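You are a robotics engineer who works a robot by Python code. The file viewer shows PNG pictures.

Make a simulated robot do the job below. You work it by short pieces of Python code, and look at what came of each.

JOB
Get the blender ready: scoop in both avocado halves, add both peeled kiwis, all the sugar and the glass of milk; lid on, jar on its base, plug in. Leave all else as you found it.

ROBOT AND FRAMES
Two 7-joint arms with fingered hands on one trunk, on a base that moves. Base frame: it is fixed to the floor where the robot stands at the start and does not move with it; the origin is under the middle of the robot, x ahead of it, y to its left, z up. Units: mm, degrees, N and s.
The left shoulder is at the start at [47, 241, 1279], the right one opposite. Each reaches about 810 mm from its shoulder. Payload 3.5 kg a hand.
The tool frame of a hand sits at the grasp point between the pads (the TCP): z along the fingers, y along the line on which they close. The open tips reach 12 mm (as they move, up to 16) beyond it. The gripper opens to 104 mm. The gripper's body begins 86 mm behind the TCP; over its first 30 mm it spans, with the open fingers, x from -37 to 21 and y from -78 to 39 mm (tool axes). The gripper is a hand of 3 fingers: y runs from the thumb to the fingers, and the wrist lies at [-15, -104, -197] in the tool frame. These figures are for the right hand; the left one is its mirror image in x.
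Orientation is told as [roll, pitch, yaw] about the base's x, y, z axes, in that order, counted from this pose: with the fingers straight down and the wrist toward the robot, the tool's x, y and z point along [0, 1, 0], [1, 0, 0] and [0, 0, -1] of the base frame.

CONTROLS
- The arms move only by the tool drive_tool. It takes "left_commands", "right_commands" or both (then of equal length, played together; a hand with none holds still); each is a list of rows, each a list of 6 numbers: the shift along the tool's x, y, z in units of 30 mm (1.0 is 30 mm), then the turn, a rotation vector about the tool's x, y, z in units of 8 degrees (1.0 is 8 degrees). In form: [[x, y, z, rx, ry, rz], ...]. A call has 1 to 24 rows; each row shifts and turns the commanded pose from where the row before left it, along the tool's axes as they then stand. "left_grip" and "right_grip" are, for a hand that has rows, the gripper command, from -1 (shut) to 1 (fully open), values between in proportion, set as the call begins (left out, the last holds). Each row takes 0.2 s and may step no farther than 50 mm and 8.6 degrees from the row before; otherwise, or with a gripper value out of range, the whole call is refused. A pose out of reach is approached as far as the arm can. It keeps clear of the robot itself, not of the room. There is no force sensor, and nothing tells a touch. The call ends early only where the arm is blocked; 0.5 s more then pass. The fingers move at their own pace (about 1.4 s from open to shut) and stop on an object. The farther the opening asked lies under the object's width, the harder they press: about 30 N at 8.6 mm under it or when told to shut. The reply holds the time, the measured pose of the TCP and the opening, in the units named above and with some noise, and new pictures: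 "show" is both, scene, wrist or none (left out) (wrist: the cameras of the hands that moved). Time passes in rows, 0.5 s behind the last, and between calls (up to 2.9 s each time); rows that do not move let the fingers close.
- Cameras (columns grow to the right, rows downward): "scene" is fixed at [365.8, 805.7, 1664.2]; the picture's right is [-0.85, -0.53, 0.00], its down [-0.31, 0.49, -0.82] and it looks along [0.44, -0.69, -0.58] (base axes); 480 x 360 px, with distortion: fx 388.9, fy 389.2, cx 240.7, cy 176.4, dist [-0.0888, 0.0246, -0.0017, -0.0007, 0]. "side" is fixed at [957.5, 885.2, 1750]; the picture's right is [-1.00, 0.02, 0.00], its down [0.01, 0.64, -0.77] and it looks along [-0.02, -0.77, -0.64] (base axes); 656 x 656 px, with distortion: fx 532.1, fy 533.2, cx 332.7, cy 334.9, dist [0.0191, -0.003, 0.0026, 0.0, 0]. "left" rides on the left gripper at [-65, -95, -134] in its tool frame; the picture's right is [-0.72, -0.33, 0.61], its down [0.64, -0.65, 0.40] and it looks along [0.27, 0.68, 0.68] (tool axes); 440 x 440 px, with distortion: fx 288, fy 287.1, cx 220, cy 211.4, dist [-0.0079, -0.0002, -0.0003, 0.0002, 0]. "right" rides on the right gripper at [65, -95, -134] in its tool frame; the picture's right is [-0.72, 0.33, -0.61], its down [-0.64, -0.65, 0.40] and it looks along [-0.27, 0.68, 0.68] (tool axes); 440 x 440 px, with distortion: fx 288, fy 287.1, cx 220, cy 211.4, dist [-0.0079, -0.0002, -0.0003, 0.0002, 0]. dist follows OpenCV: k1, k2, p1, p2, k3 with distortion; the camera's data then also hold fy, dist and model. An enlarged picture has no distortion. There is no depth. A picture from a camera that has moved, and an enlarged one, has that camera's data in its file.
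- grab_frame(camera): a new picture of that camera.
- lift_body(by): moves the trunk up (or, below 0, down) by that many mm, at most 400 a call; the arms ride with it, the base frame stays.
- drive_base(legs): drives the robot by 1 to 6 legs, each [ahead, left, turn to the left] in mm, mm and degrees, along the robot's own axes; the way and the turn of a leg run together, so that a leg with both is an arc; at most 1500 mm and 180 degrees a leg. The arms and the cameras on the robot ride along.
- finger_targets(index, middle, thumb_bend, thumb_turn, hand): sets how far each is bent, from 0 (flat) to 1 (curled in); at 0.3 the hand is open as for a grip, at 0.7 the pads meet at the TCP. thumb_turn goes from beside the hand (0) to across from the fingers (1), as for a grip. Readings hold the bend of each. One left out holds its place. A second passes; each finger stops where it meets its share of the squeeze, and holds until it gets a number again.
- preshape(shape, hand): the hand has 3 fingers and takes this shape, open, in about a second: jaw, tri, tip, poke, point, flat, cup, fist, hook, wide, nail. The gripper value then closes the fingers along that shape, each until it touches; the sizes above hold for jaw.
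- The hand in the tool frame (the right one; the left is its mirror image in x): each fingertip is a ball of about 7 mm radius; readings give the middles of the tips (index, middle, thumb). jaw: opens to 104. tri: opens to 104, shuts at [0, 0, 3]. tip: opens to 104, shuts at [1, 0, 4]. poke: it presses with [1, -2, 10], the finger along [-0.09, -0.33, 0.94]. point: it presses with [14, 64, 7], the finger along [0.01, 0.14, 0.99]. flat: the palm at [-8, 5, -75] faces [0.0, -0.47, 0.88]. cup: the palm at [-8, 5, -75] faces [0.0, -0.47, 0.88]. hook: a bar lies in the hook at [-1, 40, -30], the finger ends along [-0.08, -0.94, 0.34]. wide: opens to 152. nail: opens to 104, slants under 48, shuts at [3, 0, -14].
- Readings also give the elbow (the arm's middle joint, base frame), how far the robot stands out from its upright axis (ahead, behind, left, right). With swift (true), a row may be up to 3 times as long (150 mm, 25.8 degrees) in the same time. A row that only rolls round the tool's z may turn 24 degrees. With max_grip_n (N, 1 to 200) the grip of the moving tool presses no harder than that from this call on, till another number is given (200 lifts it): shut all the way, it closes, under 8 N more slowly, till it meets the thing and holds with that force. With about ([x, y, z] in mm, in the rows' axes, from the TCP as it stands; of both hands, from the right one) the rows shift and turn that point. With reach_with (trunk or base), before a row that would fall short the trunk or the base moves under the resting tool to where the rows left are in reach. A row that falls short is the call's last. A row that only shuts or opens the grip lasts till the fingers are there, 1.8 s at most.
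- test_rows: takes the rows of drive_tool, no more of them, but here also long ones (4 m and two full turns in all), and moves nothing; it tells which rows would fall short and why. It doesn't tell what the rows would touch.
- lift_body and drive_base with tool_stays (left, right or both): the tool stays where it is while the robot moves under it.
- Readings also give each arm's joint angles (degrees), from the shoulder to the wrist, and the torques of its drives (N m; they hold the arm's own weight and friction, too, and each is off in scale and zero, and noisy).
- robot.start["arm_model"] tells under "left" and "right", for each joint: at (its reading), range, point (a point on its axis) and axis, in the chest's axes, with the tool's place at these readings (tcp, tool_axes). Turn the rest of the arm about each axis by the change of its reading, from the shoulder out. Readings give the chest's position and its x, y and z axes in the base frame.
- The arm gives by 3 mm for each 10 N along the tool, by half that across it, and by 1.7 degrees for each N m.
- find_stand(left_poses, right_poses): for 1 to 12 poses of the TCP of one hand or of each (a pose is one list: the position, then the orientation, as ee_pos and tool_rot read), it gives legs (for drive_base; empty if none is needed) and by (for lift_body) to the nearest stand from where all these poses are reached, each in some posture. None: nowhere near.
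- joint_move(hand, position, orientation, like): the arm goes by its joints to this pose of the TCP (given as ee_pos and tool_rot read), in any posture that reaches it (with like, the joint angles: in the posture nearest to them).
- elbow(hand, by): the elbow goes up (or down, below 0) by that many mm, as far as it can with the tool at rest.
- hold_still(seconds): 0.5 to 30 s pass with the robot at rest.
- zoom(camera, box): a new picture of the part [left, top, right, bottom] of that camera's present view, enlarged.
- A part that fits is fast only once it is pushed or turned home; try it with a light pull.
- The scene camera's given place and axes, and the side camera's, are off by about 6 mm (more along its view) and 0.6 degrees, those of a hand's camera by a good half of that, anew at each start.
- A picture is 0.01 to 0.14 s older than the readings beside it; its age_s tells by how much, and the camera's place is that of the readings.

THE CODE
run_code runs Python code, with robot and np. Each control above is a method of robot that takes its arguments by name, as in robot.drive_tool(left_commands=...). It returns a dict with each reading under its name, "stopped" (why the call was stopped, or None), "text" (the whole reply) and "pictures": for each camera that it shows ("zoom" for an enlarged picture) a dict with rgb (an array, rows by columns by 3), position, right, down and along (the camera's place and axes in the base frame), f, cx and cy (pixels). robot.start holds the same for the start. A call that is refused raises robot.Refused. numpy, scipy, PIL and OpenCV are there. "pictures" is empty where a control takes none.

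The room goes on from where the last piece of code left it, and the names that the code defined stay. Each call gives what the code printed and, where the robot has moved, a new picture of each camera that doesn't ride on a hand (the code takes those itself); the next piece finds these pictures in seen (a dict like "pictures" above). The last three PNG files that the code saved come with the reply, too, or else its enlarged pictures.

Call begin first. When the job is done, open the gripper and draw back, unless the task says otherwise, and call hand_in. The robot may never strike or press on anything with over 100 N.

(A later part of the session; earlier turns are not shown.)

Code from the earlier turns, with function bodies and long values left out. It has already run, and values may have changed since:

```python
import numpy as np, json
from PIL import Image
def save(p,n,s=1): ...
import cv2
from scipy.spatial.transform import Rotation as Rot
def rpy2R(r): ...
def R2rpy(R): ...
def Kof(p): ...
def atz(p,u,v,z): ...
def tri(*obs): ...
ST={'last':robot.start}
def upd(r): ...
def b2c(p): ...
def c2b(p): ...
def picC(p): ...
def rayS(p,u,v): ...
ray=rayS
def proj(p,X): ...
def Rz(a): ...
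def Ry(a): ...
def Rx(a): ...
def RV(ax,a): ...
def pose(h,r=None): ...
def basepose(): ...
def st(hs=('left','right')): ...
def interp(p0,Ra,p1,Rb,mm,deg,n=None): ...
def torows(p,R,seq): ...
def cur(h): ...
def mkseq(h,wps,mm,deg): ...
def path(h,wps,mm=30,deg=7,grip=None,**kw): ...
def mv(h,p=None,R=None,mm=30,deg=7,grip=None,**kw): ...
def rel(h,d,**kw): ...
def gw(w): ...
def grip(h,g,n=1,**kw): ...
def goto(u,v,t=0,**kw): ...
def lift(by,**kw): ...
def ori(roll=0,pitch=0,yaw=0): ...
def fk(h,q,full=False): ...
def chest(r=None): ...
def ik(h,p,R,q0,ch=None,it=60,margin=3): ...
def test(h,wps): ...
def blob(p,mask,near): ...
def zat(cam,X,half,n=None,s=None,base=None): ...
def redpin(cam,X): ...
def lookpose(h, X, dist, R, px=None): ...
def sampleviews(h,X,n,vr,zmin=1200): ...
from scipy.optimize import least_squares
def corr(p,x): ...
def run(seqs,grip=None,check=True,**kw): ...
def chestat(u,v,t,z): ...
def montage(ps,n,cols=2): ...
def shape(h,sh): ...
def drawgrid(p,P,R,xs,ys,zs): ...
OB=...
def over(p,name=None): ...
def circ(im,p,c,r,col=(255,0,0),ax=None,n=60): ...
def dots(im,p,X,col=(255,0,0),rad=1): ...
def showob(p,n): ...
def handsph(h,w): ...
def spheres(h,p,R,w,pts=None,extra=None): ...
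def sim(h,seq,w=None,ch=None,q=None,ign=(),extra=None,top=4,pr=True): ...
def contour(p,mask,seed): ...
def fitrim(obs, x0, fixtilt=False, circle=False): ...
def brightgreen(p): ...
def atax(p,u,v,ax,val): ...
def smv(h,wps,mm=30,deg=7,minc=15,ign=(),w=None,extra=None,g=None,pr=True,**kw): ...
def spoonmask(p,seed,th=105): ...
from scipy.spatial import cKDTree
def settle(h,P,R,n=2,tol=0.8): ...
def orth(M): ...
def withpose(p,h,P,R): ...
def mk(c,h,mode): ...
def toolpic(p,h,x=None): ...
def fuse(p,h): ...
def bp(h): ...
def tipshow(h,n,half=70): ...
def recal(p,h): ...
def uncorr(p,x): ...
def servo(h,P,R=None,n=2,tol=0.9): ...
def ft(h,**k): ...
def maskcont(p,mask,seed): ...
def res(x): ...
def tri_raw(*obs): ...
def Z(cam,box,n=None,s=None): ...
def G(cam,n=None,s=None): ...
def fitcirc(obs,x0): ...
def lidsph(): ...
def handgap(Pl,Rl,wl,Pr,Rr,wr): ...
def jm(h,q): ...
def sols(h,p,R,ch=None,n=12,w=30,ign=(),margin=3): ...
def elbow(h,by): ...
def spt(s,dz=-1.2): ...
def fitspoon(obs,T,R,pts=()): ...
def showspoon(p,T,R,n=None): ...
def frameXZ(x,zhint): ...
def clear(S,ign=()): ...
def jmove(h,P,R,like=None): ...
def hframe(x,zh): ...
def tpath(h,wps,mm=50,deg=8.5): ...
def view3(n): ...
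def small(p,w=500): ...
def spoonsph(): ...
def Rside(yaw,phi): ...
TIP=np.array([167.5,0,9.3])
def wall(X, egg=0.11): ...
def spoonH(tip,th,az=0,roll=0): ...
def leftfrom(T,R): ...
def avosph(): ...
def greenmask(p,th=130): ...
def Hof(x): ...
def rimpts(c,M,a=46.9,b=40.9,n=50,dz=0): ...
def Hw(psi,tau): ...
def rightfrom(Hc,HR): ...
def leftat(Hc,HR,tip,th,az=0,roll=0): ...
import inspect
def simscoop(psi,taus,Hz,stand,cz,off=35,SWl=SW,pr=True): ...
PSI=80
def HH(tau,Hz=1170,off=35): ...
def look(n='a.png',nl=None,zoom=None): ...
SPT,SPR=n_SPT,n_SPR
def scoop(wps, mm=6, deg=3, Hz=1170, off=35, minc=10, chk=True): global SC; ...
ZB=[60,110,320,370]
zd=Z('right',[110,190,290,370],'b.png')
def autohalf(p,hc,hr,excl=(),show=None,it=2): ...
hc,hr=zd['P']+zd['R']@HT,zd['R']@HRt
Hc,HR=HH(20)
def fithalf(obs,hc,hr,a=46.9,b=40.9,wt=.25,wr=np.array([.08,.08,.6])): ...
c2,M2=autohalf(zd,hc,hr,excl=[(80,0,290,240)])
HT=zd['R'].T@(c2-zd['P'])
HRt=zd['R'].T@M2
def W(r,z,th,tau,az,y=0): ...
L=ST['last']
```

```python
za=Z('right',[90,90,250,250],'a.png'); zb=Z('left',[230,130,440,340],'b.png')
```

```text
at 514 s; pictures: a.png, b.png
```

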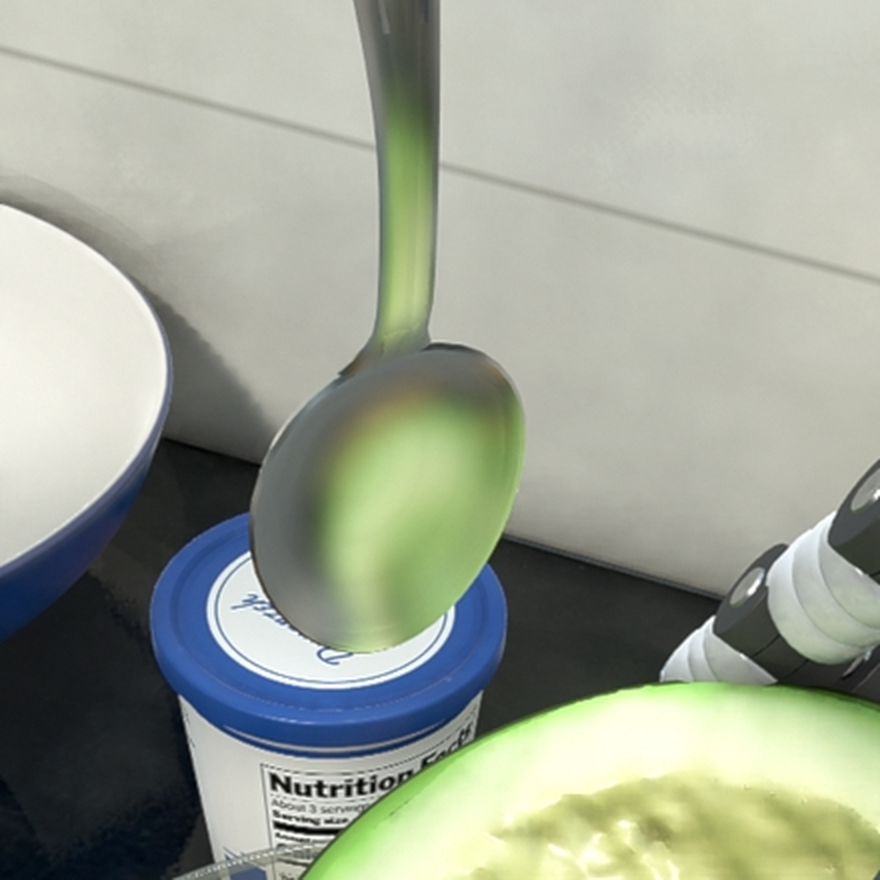

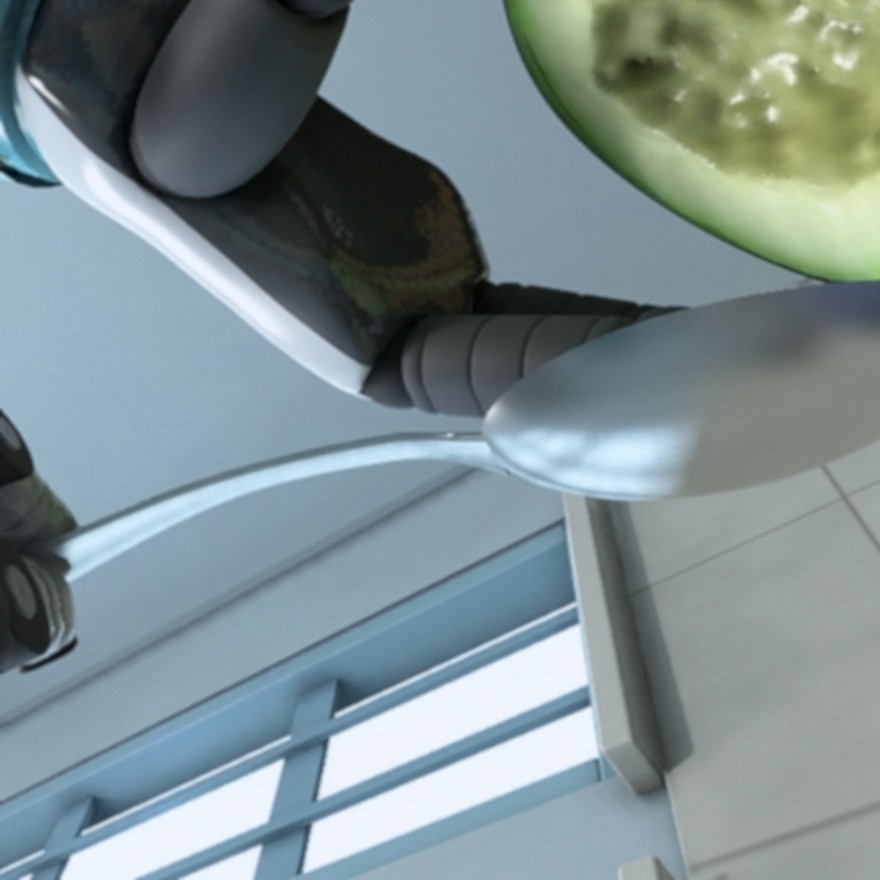

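```python
Pa=np.array([(356,5),(374,130),(379,240),(374,335),(335,378),(280,430),(252,500),(258,575),(295,628),(365,652),(430,628),(485,565),(518,490),(523,415),(495,362),(445,342),(430,325),(437,240),(439,120),(440,5)],float)
Pb=np.array([(80,528),(200,482),(330,445),(420,433),(485,425),(510,387),(590,345),(700,305),(830,283),(870,445),(770,482),(660,499),(560,490),(490,470),(400,460),(280,484),(170,528),(75,580)],float)
T=zb['P']+zb['R']@SPT; R=zb['R']@SPR
T2,R2,e=fitspoon([(za,Pa),(zb,Pb)],T,R); print(e)
Pl,Rl=zb['P'],zb['R']; n_SPT=Rl.T@(T2-Pl); n_SPR=Rl.T@R2
print('new',n_SPT,n_SPT+n_SPR@TIP,'rot',np.degrees(Rot.from_matrix(n_SPR@SPR.T).as_rotvec()),'s47',n_SPT+n_SPR@spt(47))
upd(robot.hold_still(seconds=3))
zb2=Z('left',[230,130,440,340]); showspoon(zb2,T2,R2,'b.png'); print(ST['last']['left_fingertips'],ST['last']['left_bend'])
```

```text
0.6115244577745257
new [46.9 11.3 -1. ] [-109.3  -49.6    5.8] rot [ 5.7 -0.9  8. ] s47 [ 1.4 -2.   1.8]
[[-5.0, 3.2, 2.9], [10.4, 6.2, 3.5], [1.0, -6.3, 2.6]] [0.71, 0.71, 0.7, 1.0]
at 517 s; pictures: scene, side, b.png
```

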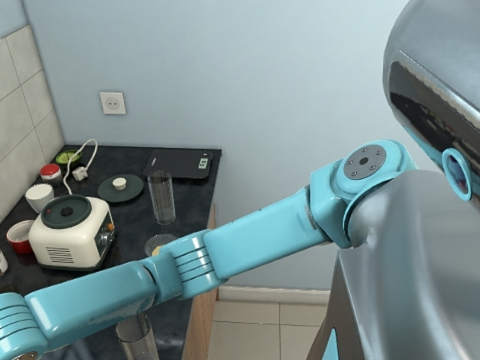

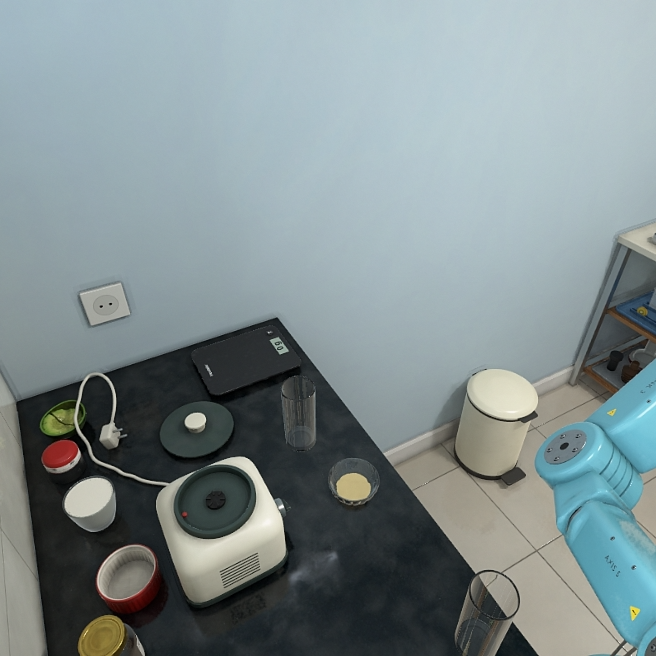

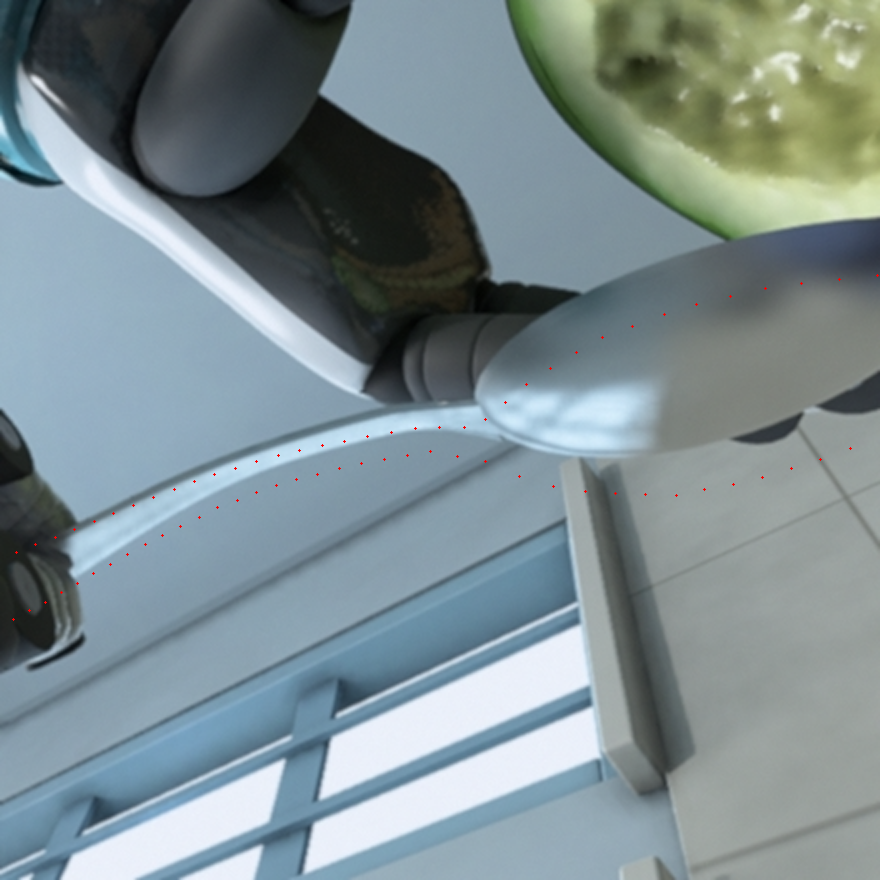

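```python
p,R=cur('left')
smv('left',[(p+[0,30,40],R),(p+[0,190,20],R)],extra=spoonsph(),mm=20)
ims=[]
for i in range(6):
    upd(robot.hold_still(seconds=0.5)); z=Z('left',[230,130,440,340]); ims.append(cv2.resize(over(z),(440,440))); print(ST['last']['left_fingertips'],ST['last']['left_bend'])
Image.fromarray(np.vstack([np.hstack(ims[:3]),np.hstack(ims[3:])])).save('a.png')
```

```text
left ikerr 0.3 q [ 73.9  34.5 -59.   24.8 -13.6 101.7   2.5] elb [  -9.5 1499.9 1312.8] [('jar', (86, 0, 49)), ('spout', (95, 0, 49)), ('jhandle', (102, 0, 39)), ('bigbowl', (215, 10, 39))]
[[-5.6, -8.3, -2.1], [10.5, -6.2, -2.2], [-14.9, 17.1, -9.2]] [0.75, 0.75, 0.84, 0.96]
[[-5.6, -8.3, -2.1], [10.5, -6.2, -2.2], [-14.9, 17.1, -9.2]] [0.75, 0.75, 0.84, 0.96]
[[-5.6, -8.3, -2.1], [10.5, -6.2, -2.2], [-14.9, 17.1, -9.2]] [0.75, 0.75, 0.84, 0.96]
[[-5.6, -8.3, -2.1], [10.5, -6.2, -2.2], [-14.9, 17.1, -9.2]] [0.75, 0.75, 0.84, 0.96]
[[-5.6, -8.3, -2.1], [10.5, -6.2, -2.2], [-14.9, 17.1, -9.2]] [0.75, 0.75, 0.84, 0.96]
[[-5.6, -8.3, -2.1], [10.5, -6.2, -2.2], [-14.9, 17.1, -9.2]] [0.75, 0.75, 0.84, 0.96]
at 523 s; pictures: scene, side, a.png
```

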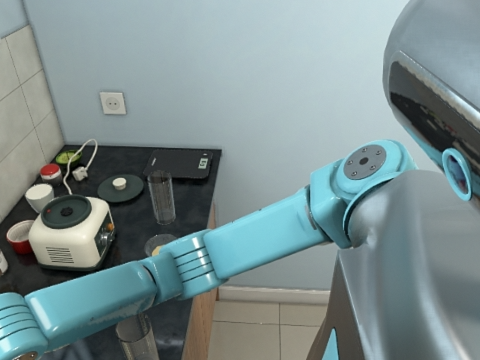

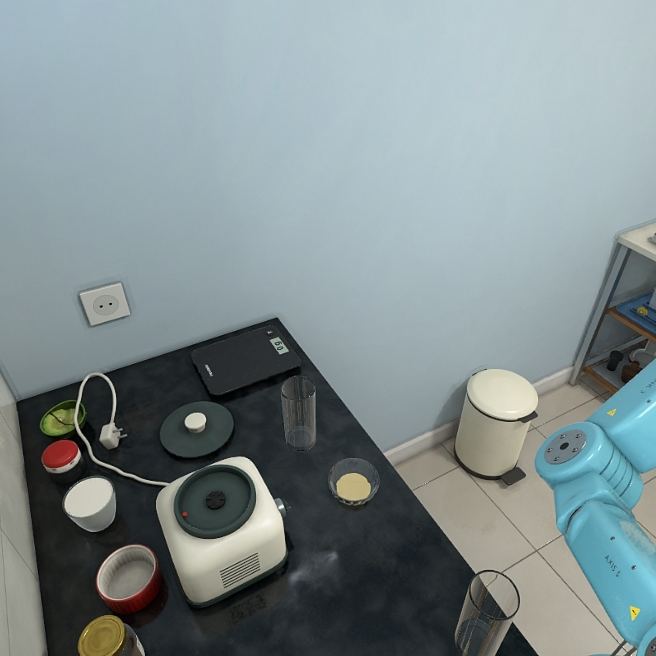

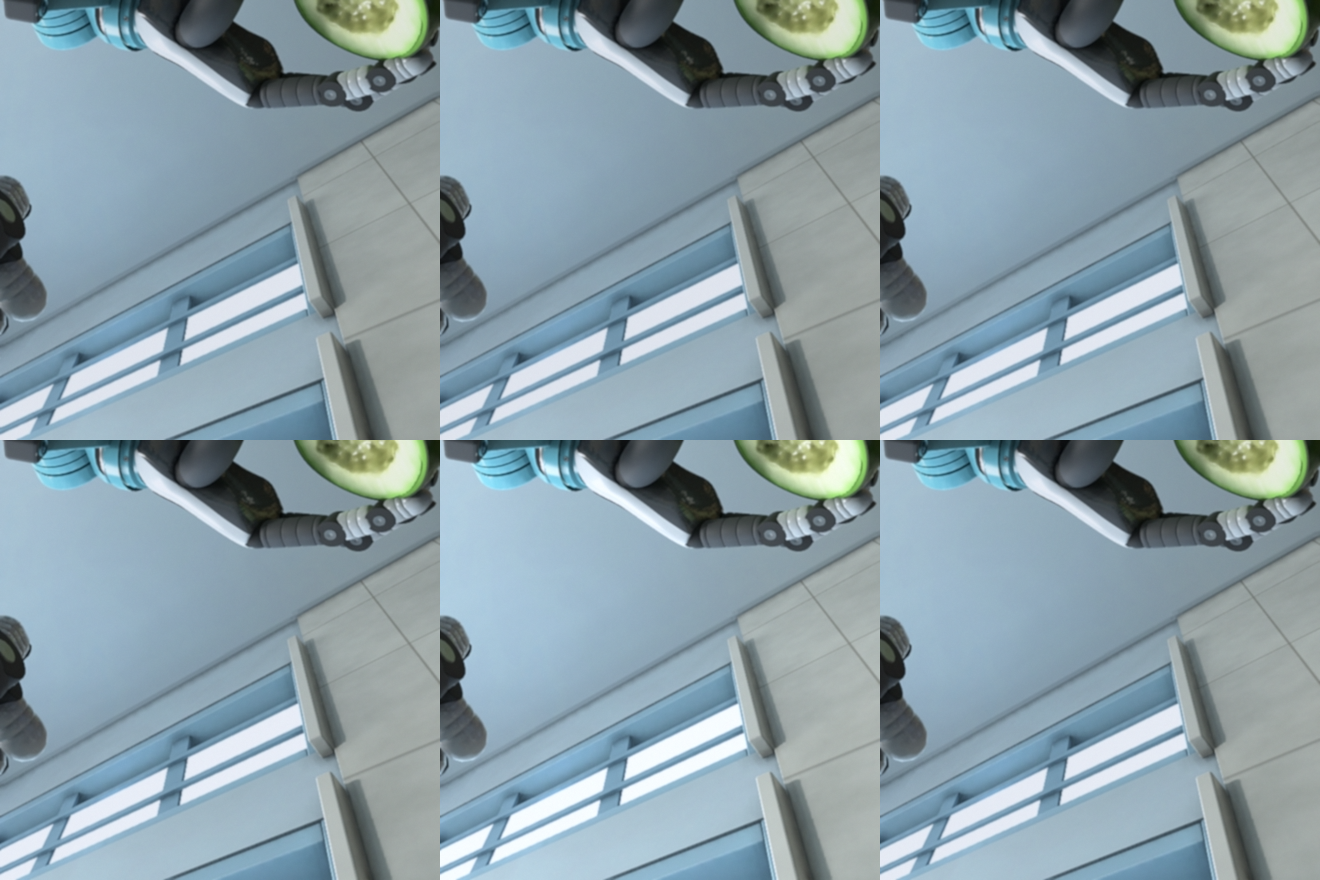

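```python
a=G('right','a.png'); b=G('left','b.png'); st()
```

```text
t 523.1 base [-293.  1112.1    0.3] chest [-282.4 1107.7 1379.8] trunk [-474.0, 280.0]
left [ 294.5 1367.9 1303. ] rpy [  96.5  -11.4 -142.2] w 0.0 jaw q [ 72.6  35.6 -57.1  27.9 -14.5 100.1   3.2] elb [ -11.6 1503.3 1308.5]
right [ 290.9 1138.1 1161.9] rpy [33.2 -4.4 -7.4] w 74.8 jaw q [ 53.6   9.5 -47.2  87.8  23.8 -68.8  69.6] elb [ -12.   838.  1211.7]
at 523 s; pictures: a.png, b.png
```

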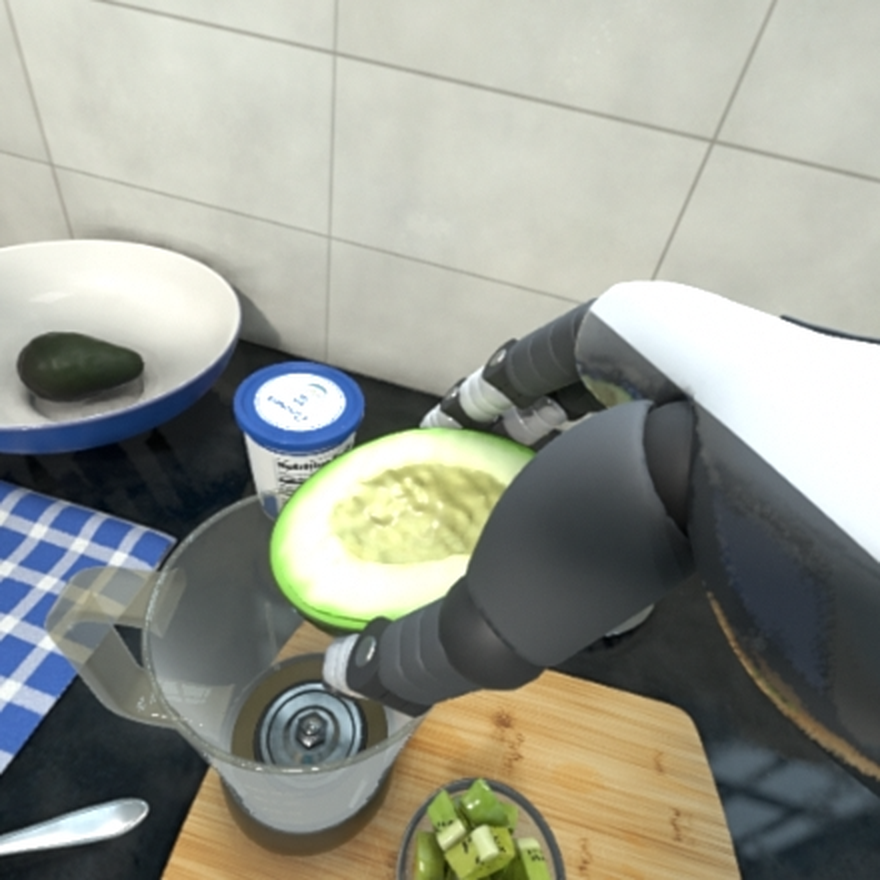

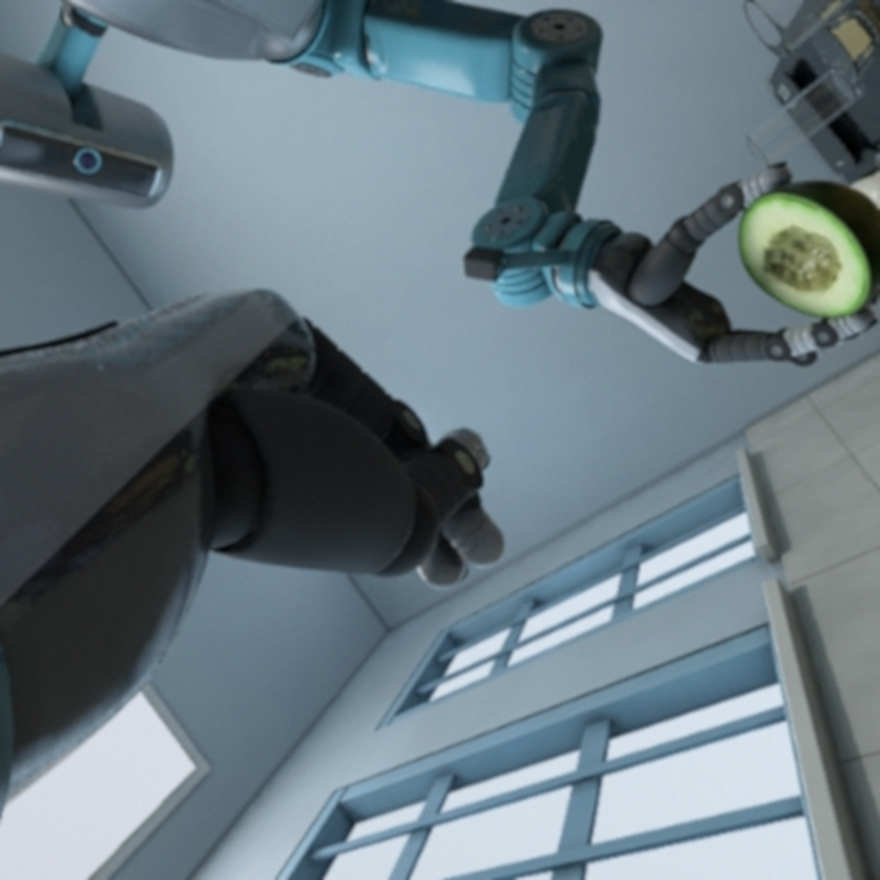

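```python
shape('left','jaw')
import linecache
ks=[k for k in linecache.cache if k.startswith('<') or 'piece' in k or 'code' in k]
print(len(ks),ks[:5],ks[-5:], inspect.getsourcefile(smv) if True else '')
```

```text
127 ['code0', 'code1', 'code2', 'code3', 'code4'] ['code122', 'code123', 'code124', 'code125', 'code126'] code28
at 524 s; pictures: scene, side
```

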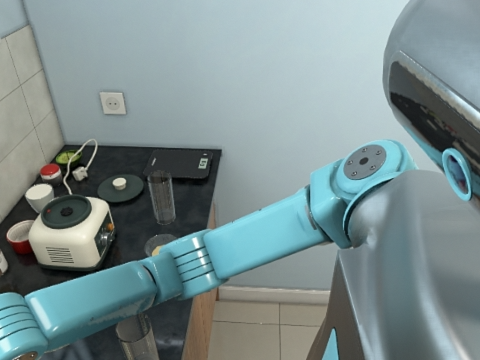

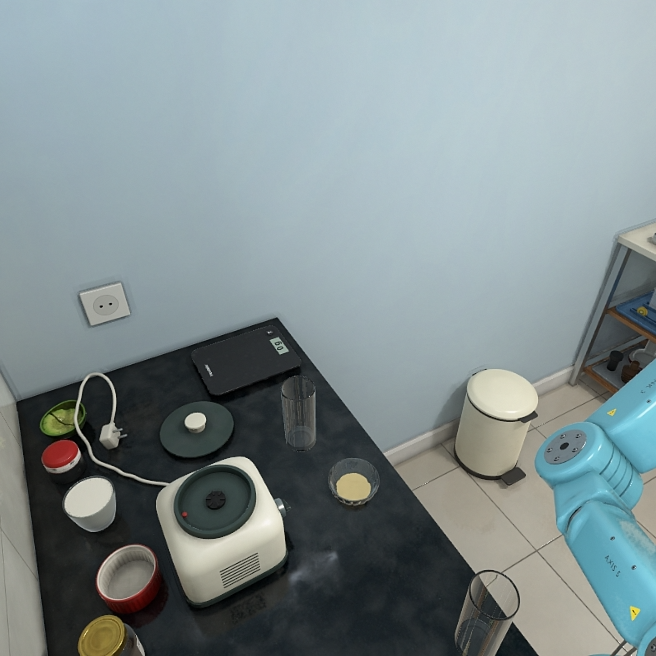

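```python
smv('left',[([200,1420,1250],ori(30,-10,-70)),([200,1400,1180],ori(0,0,-20))],w=104)
st(['left'])
LS1=G('left','a.png')
LS1z=zat('left',[230,1350,905],110,'b.png')
```

```text
left ikerr 0.3 q [  37.4   18.     5.4  109.  -148.2  109.5  168.9] elb [ -73.5 1444.5 1163.5] [('jhandle', (123, 21, 9)), ('jar', (160, 21, 9)), ('bigbowl', (225, 21, 19)), ('counter', (249, 21, 49))]
t 530.0 base [-293.  1112.1    0.3] chest [-282.4 1107.7 1380.1] trunk [-474.0, 280.0]
left [ 197.9 1399.4 1180.4] rpy [ -0.3   0.3 -19.8] w 103.2 jaw q [  36.9   22.1    2.4  109.5 -144.1  107.4  173.2] elb [ -81.  1462.5 1168.1]
at 530 s; pictures: scene, side, a.png, b.png
```

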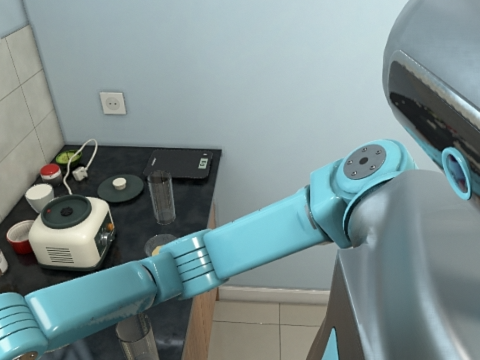

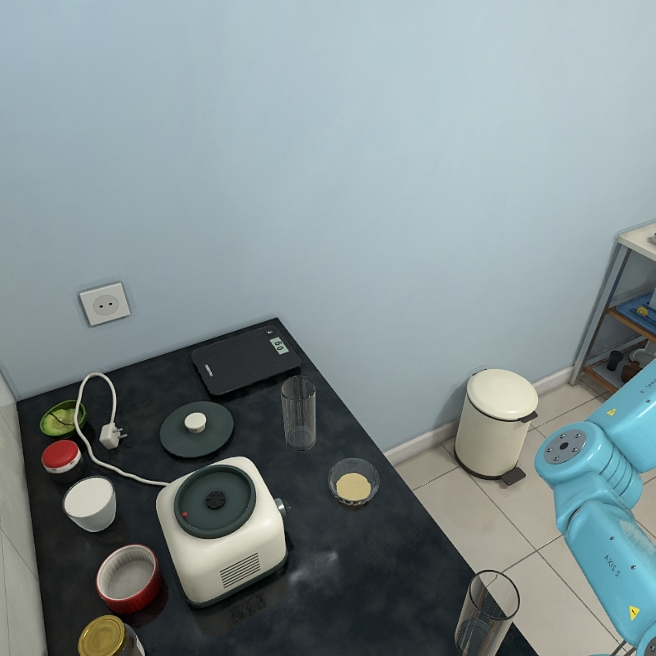

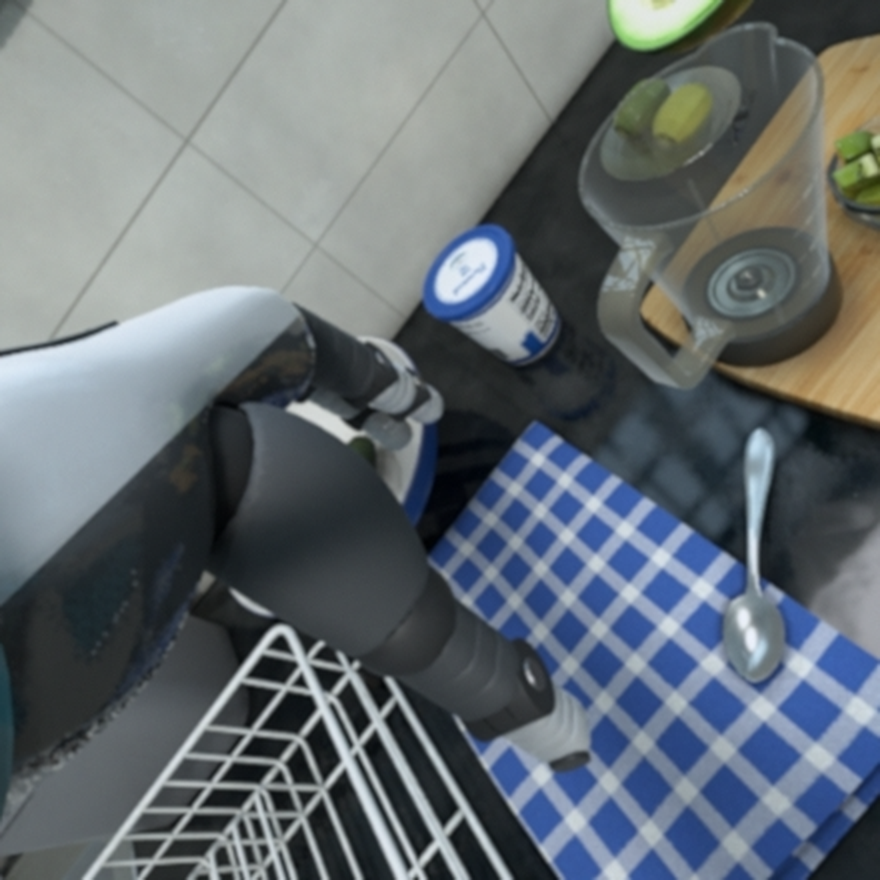

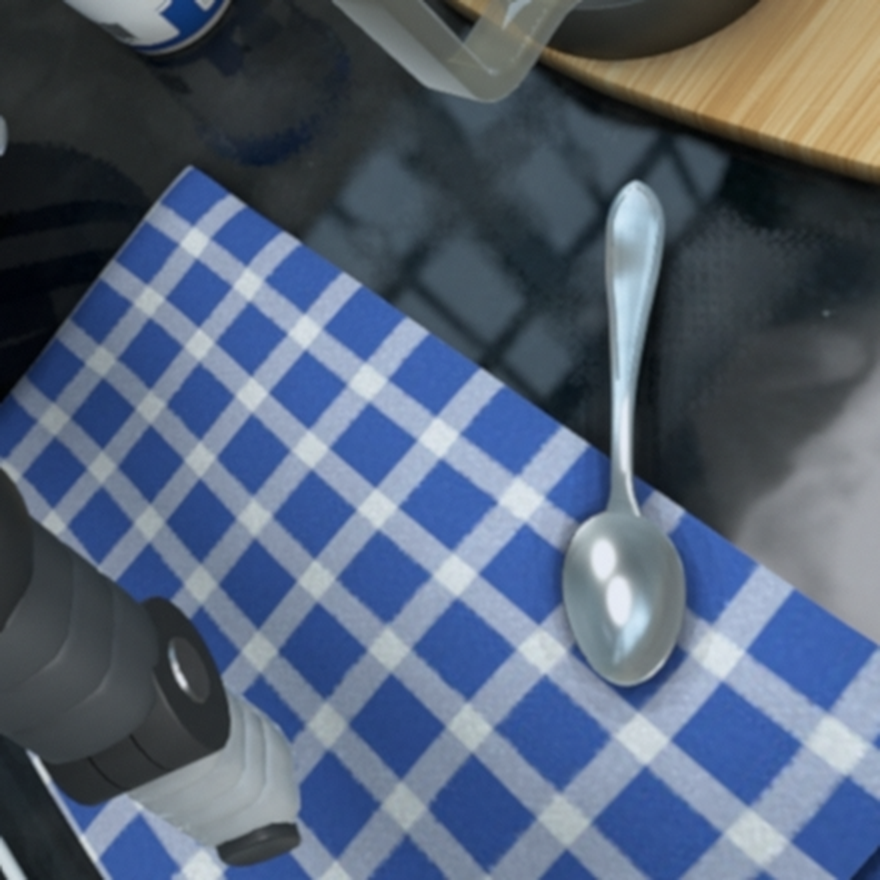

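```python
print(atz(LS1z,636,182,902),atz(LS1z,626,687,920))
a=G('right'); o,w=ray(a,230,200); print(o,w)
for d in(250,300):
    C_=o+w*d
    for yaw in (-30,-60,0):
      for pit in (-60,-90,-120):
        # tool x toward the camera
        X=-w; Zt=Rz(yaw)@Ry(pit)@[0,0,-1]; Zt=Zt-X*(Zt@X); Zt/=np.linalg.norm(Zt); R=np.array([X,np.cross(Zt,X),Zt]).T
        P=C_-R@[0,15,-60]; s=sols('left',P,R,n=6)
        print(d,yaw,pit,P,len(s), s[0] if len(s) else '')
```

```text
[ 255.2 1255.2  902. ] [ 167.4 1399.3  920. ]
[ 182.4 1132.  1300.8] [ 0.8  0.4 -0.4]
250 -30 -60 [ 413.1 1184.8 1199.1] 0 
250 -30 -90 [ 422.3 1196.9 1232.9] 0 
250 -30 -120 [ 420.6 1218.  1253.6] 4 (22, 119, array([ 75. ,  16. , -89.9,  24.1,  14.1,  55.5, -90.9]), array([  21.7, 1404.7, 1293.5]))
250 -60 -60 [ 410.5 1184.7 1193.3] 0 
250 -60 -90 [ 420.4 1190.4 1221.3] 0 
250 -60 -120 [ 422.3 1207.7 1245.6] 0 
250 0 -60 [ 412.3 1184.7 1197.4] 0 
250 0 -90 [ 421.6 1213.2 1250.2] 6 (19, 133, array([  67.1,    2.2,   14.2,   20.5, -101.9,   69.9,  -72.2]), array([  22. , 1368.1, 1279.2]))
250 0 -120 [ 414.2 1237.5 1262.2] 4 (9, 62, array([  71.1,    7.2, -113.6,   11.3,   63.1,   67.4, -108.2]), array([  15.7, 1361.1, 1262. ]))
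300 -30 -60 [ 454.  1206.5 1180.3] 0 
300 -30 -90 [ 463.2 1218.5 1214.1] 0 
300 -30 -120 [ 461.5 1239.6 1234.7] 0 
300 -60 -60 [ 451.4 1206.4 1174.4] 0 
300 -60 -90 [ 461.3 1212.  1202.5] 0 
300 -60 -120 [ 463.3 1229.4 1226.7] 0 
300 0 -60 [ 453.3 1206.4 1178.5] 0 
300 0 -90 [ 462.5 1234.8 1231.4] 0 
300 0 -120 [ 455.1 1259.1 1243.3] 0 
at 530 s; pictures: none, as the robot has not moved
```

```python
def fr(h='left'): L=ST['last']; print(L[h+'_gripper_width'],L[h+'_fingertips'],L[h+'_bend'])
shape('left','hook'); fr(); ims=[small(G('left',s=1),440)]
for g in(0.5,0,-0.5,-0.8,-1):
    grip('left',g,n=4); print(g,end=' '); fr(); ims.append(small(G('left',s=1),440))
Image.fromarray(np.vstack([np.hstack(ims[:3]),np.hstack(ims[3:])])).save('a.png')
```

```text
40.1 [[-7.9, 35.6, -15.0], [10.2, 39.6, -7.7], [-49.3, 49.5, -42.5]] [0.55, 0.49, 0.77, 0.17]
0.5 29.9 [[-7.2, 19.9, -23.5], [11.1, 21.4, -18.1], [-48.7, 48.1, -41.7]] [0.74, 0.71, 0.78, 0.13]
0 20.0 [[-6.8, 11.3, -32.7], [9.2, 12.2, -28.4], [-48.6, 48.8, -42.0]] [0.81, 0.79, 0.74, 0.13]
-0.5 9.8 [[-7.3, 5.6, -43.2], [10.3, 6.3, -40.2], [-48.8, 47.6, -42.5]] [0.88, 0.86, 0.77, 0.13]
-0.8 4.3 [[-6.7, 1.7, -50.4], [9.6, 1.6, -46.5], [-49.2, 48.6, -41.4]] [0.93, 0.92, 0.77, 0.13]
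-1 0.0 [[-8.3, 2.5, -60.6], [10.5, 1.0, -61.1], [-38.6, 52.1, -43.3]] [1.0, 1.0, 0.82, 0.13]
at 539 s; pictures: scene, side, a.png
```

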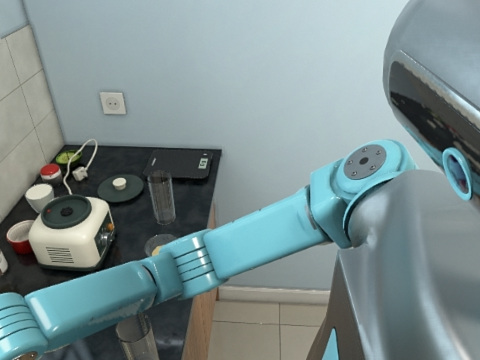

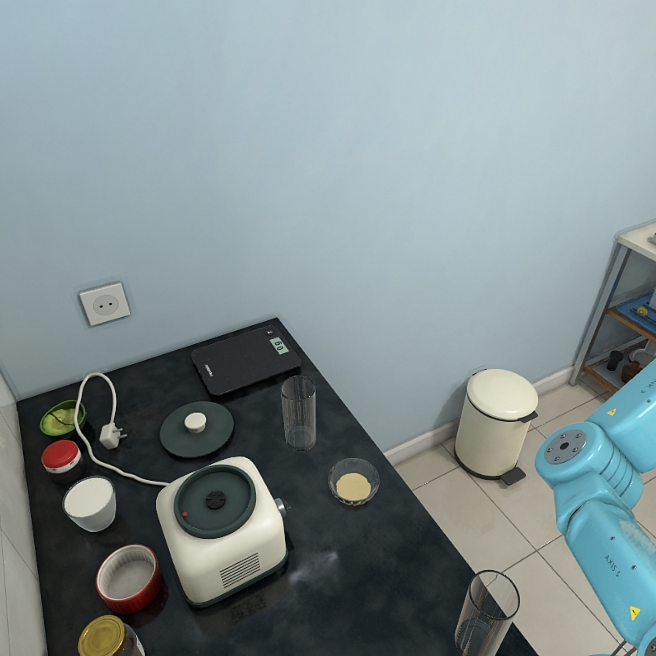

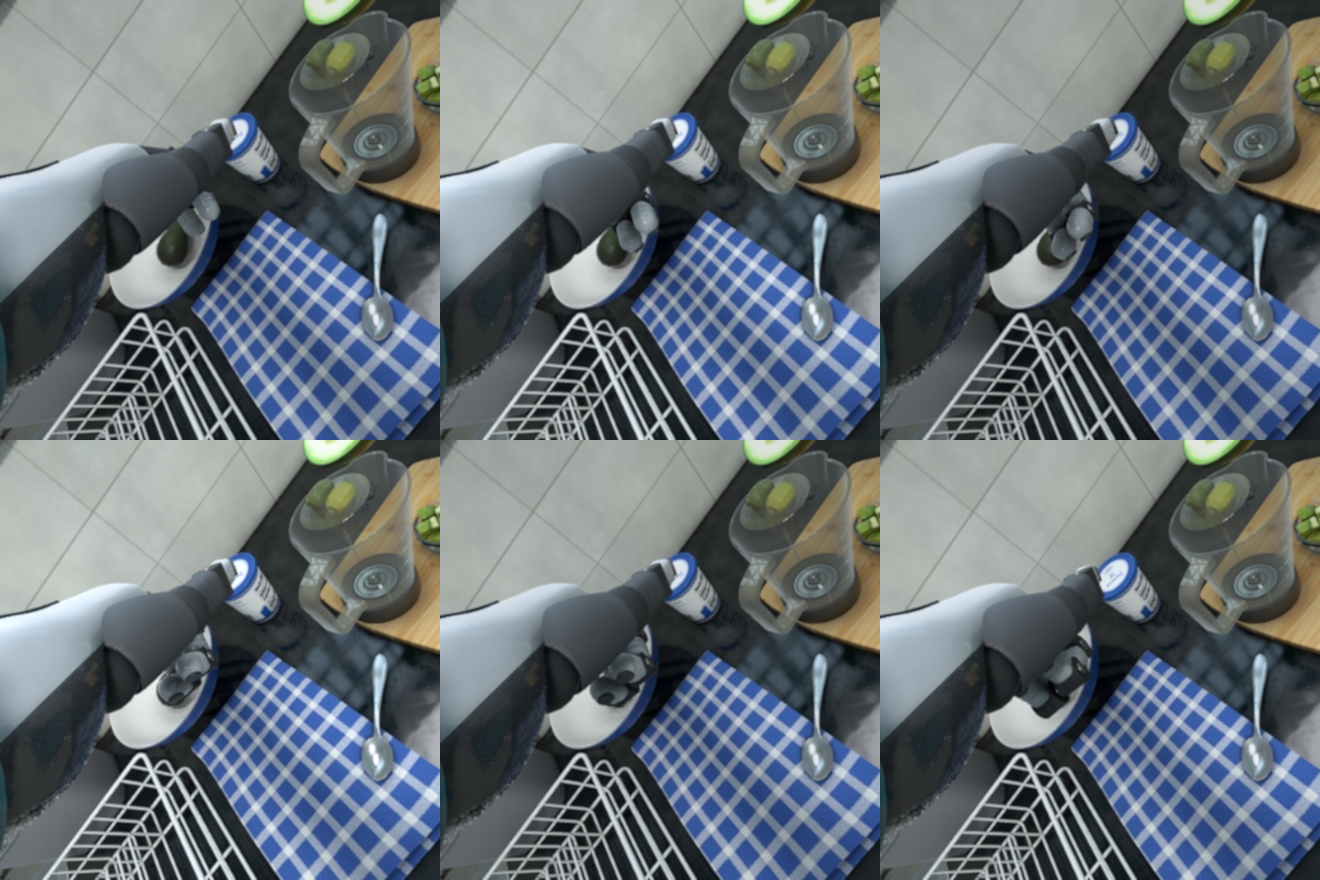

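```python
sc=G('scene',s=1); res=[]
for (px,py,d) in [(120,200,450),(120,260,450),(80,200,500),(160,240,400),(60,280,450)]:
  o,w=ray(sc,px,py); C_=o+w*d
  for ang in range(0,360,30):
    X=-w; Z0=np.cross(X,[0,0,1.]); Z0/=np.linalg.norm(Z0); Zt=Rot.from_rotvec(X*np.radians(ang)).apply(Z0); R=np.array([X,np.cross(Zt,X),Zt]).T
    P=C_-R@[0,15,-60]; s=sols('left',P,R,n=4)
    if s: res.append((s[0][0],px,py,d,ang,P,R,s[0][2],handgap(P,R,40,*pose('right'),75)[0]))
for r_ in sorted(res,key=lambda x:-x[0])[:8]: print(r_[:6],r_[7:],)
```

```text
(38, 60, 280, 450, 270, array([ 146.4,  966.1, 1391.8])) (array([ 75.8,  15. , -90.5,  85.1,  42.6,  49.3, -81. ]), -36.2)
(37, 60, 280, 450, 300, array([ 162.3,  991.6, 1380.7])) (array([  73.4,   13.8,  -97.4,   99.5,   90.8,   57.8, -126.5]), -28.9)
(33, 120, 260, 450, 300, array([ 106.2,  949.5, 1379. ])) (array([  72.3,   10. ,  -98.2,  101.7,   85.7,   54.7, -121. ]), 23.7)
(33, 160, 240, 400, 270, array([  28.8,  935.2, 1433.3])) (array([  88.5,   10.3, -101.1,   95.6,   52. ,   57.2,  -80.8]), -14.9)
(32, 160, 240, 400, 300, array([  52.4,  953.5, 1422. ])) (array([  75.5,   12.3,  -96.3,  112.5,   87.6,   51.5, -120.9]), 55.5)
(31, 120, 260, 450, 270, array([  85.6,  927.7, 1390. ])) (array([  85.1,    8.1, -104.1,   85.6,   52.9,   58.9,  -83.7]), -18.9)
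(26, 60, 280, 450, 240, array([ 120.5,  947.3, 1391.4])) (array([  95.8,    3.3, -111.7,   61.4,   35.5,   77.9,  -64.7]), -43.1)
(24, 120, 260, 450, 330, array([ 112.8,  974. , 1359.5])) (array([  67.6,    0.7,  -98.9,  107.9,  112.4,   79.5, -148.3]), 7.3)
at 539 s; pictures: none, as the robot has not moved
```

```python
smv('left',[([200,1400,1300],ori(0,-20,-20))],w=40)
Pr,Rr=rightfrom(np.array([270,1050,1200.]),Hw(55,0))
smv('right',[(Pr,Rr)],extra=avosph(),mm=20,deg=4)
goto(-310,770,5); st()
Hs=np.array([240,712,935.]); Pr,Rr=rightfrom(Hs,Hw(52,0))
sim('right',mkseq('right',[(Pr+[0,0,200],Rr),(Pr,Rr)],20,5),extra=avosph(),ign=('counter',))
```

```text
left ikerr 0.0 q [  45.3   14.7   15.4  119.3 -143.8  111.3  169. ] elb [ -43.7 1432.8 1188.5] [('jhandle', (160, 0, 9)), ('jar', (193, 0, 9)), ('counter', (250, 0, 49)), ('bigbowl', (266, 0, 19))]
right ikerr 0.0 q [ 35.8  16.5 -37.4 111.8   1.1 -71.9  96.5] elb [ -77.6  799.2 1148. ] [('jar', (33, 0, 43)), ('spout', (34, 0, 43)), ('jhandle', (102, 0, 42)), ('glassA', (122, 1, 52))]
t 545.6 base [-314.7  763.2    4.4] chest [-299.1  764.8 1378.6] trunk [-473.0, 281.0]
left [ 154.3 1094.4 1299.8] rpy [ -0.1 -19.9 -15.4] w 0.0 hook q [  44.3   18.5   13.1  119.7 -140.3  109.1  172.8] elb [ -99.3 1126.2 1187.2]
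right [ 255.   758.9 1193.4] rpy [ 53.2  -5.  -29.4] w 74.7 jaw q [ 35.6  16.1 -37.4 112.    0.5 -72.1  96.5] elb [ -73.3  475.5 1147. ]
right ikerr 0.0 q [ 13.7  11.4 -36.4  78.8 -38.2 -33.  125.1] elb [-170.9  491.1 1090.4] [('sugar', (44, 13, 36)), ('base', (56, 10, 13)), ('glassA', (67, 13, 39)), ('seat', (104, 13, 13))]
at 546 s; pictures: scene, side
```

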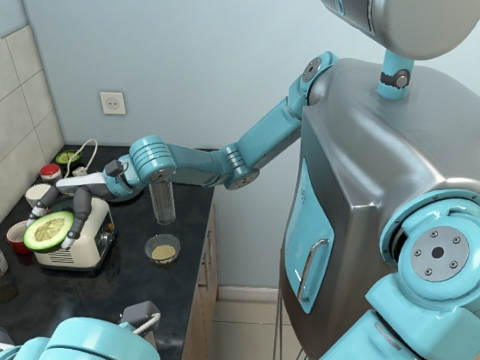

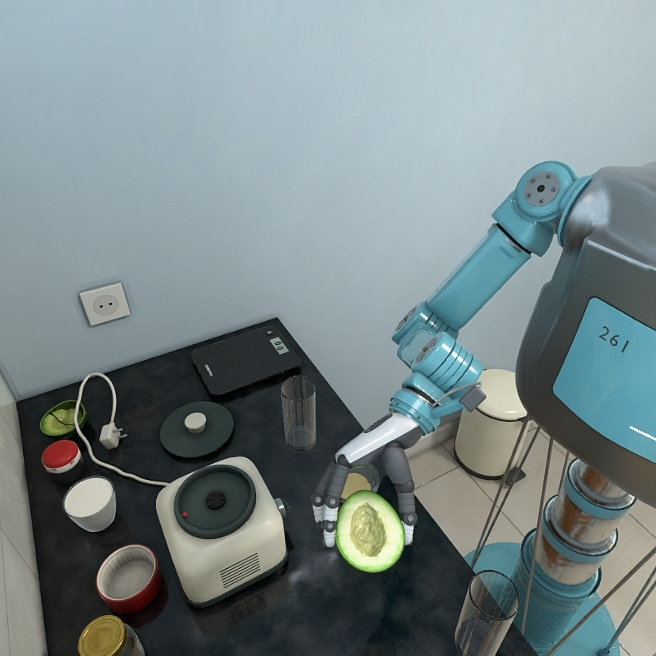

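```python
smv('right',[(Pr+[0,0,200],Rr),(Pr+[0,0,15],Rr)],mm=20,deg=5,extra=avosph(),ign=('counter',))
zs=zat('side',Hs+[0,0,15],50,'b.png'); zd=Z('right',[110,190,290,370])
hc,hr=zd['P']+zd['R']@HT,zd['R']@HRt
c2,M2=autohalf(zd,hc,hr,show='a.png'); print(c2,M2[:,2])
im=over(zs); dots(im,zs,rimpts(c2,M2)); Image.fromarray(im).save('b.png'); fr('right'); print(bp('right')[0])
```

```text
right ikerr 0.0 q [ 14.   12.8 -37.2  82.5 -34.8 -35.8 122.5] elb [-169.5  484.3 1091.8] [('sugar', (54, 13, 36)), ('base', (56, 10, 13)), ('glassA', (69, 13, 39)), ('seat', (104, 13, 13))]
dx [-0.4  0.3  0.8  0.5 -1.5 -0. ] rms 0.16
dx [-0.3  0.3  0.8  0.4 -1.5 -0. ] rms 0.16
[238.4 711.2 950. ] [-0. -0.  1.]
74.2 [[5.7, 44.3, 5.9], [-11.3, 38.1, 4.5], [0.2, -42.1, 4.0]] [0.4, 0.46, 0.42, 0.99]
[239.8 714.8 942.8]
at 549 s; pictures: scene, side, a.png, b.png
```

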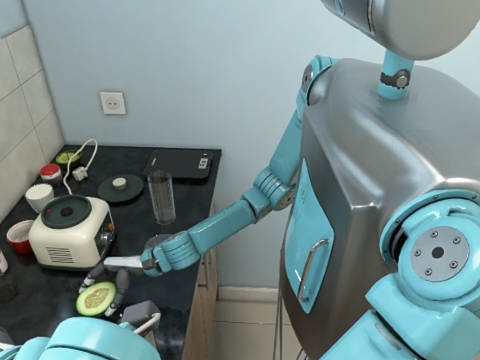

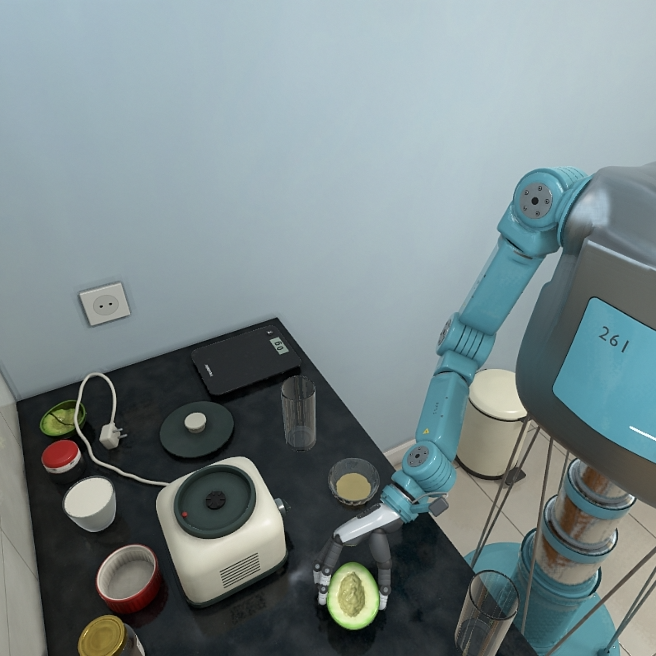

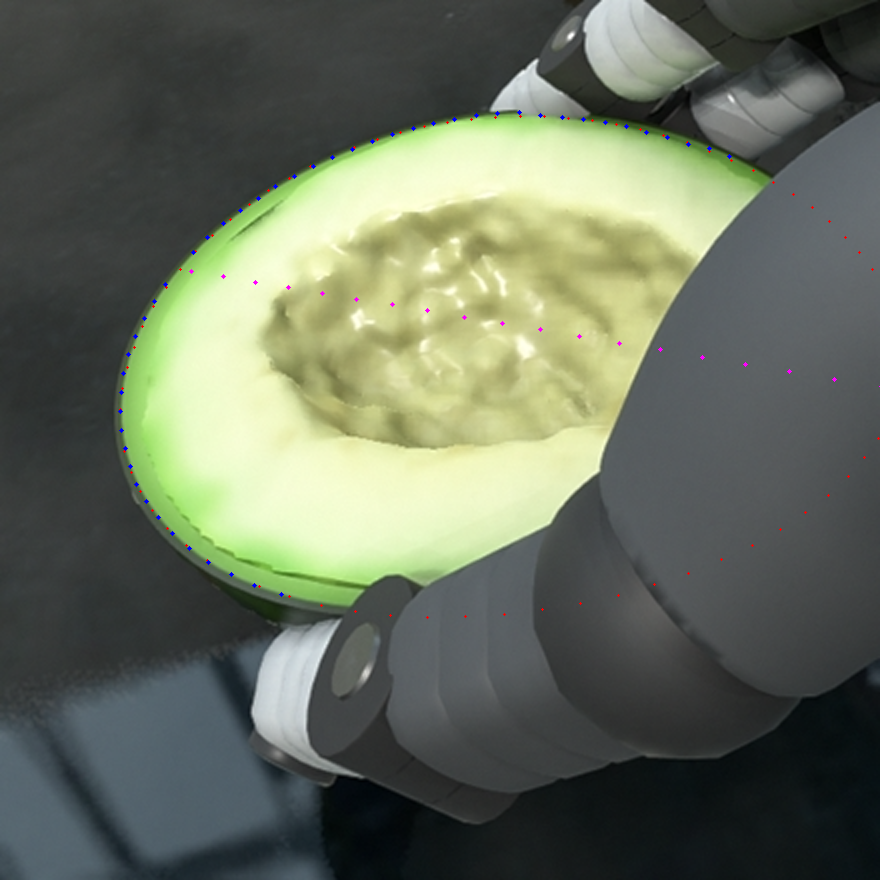

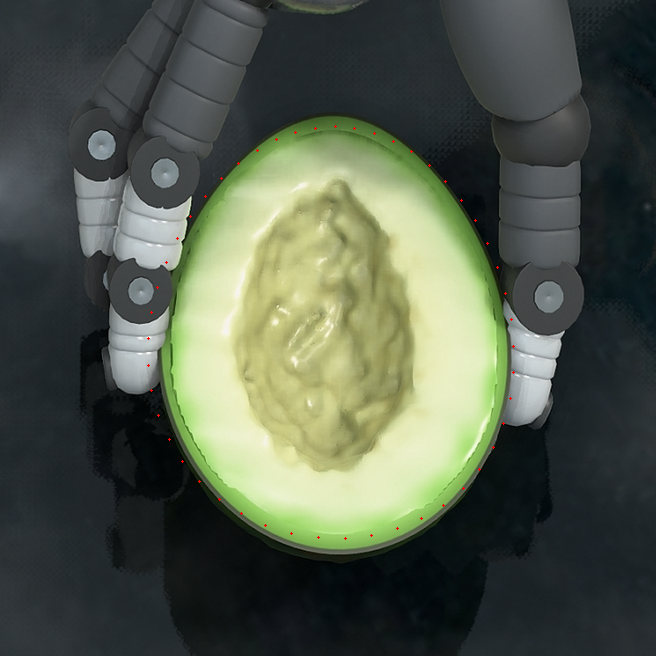

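```python
rel('right',[0,0,-15.5],mm=4); RG=cur('right'); print(bp('right')[0])
grip('right',1,n=6,max_grip_n=200); fr('right')
av=Rz(52)@[1,0,0]
smv('right',[(RG[0]-av*5+[0,0,35],RG[1]),(RG[0]-av*10+[0,0,200],RG[1])],mm=15,w=104,minc=5)
OB['avo1']=[239,712,47,936]
zs=zat('side',Hs,50,'b.png'); st()
```

```text
[240.2 714.  928.3]
98.0 [[6.5, 59.3, 3.4], [-10.2, 58.7, 3.3], [0.4, -59.6, 1.5]] [0.3, 0.3, 0.34, 0.97]
right ikerr 0.0 q [ 22.6  20.1 -35.8 115.5 -10.5 -67.8 103.1] elb [-127.3  449.6 1115.8] [('counter', (25, 0, 32)), ('base', (48, 4, 13)), ('sugar', (51, 0, 36)), ('glassA', (69, 0, 39))]
  dev right [ 0.1 -3.1 -1.3] 0.3
t 559.7 base [-314.8  763.1    4.5] chest [-299.1  764.4 1378.3] trunk [-473.0, 281.0]
left [ 154.2 1094.1 1300. ] rpy [  0.  -19.9 -15.4] w 0.0 hook q [  44.4   18.5   13.   119.6 -140.3  109.2  172.8] elb [ -96.9 1126.2 1191.6]
right [ 235.   704.5 1126.7] rpy [ 53.4  -4.9 -36.8] w 98.0 jaw q [ 22.6  21.  -36.1 115.5 -10.1 -67.1 103.8] elb [-129.3  444.  1117.2]
at 560 s; pictures: scene, side, b.png
```

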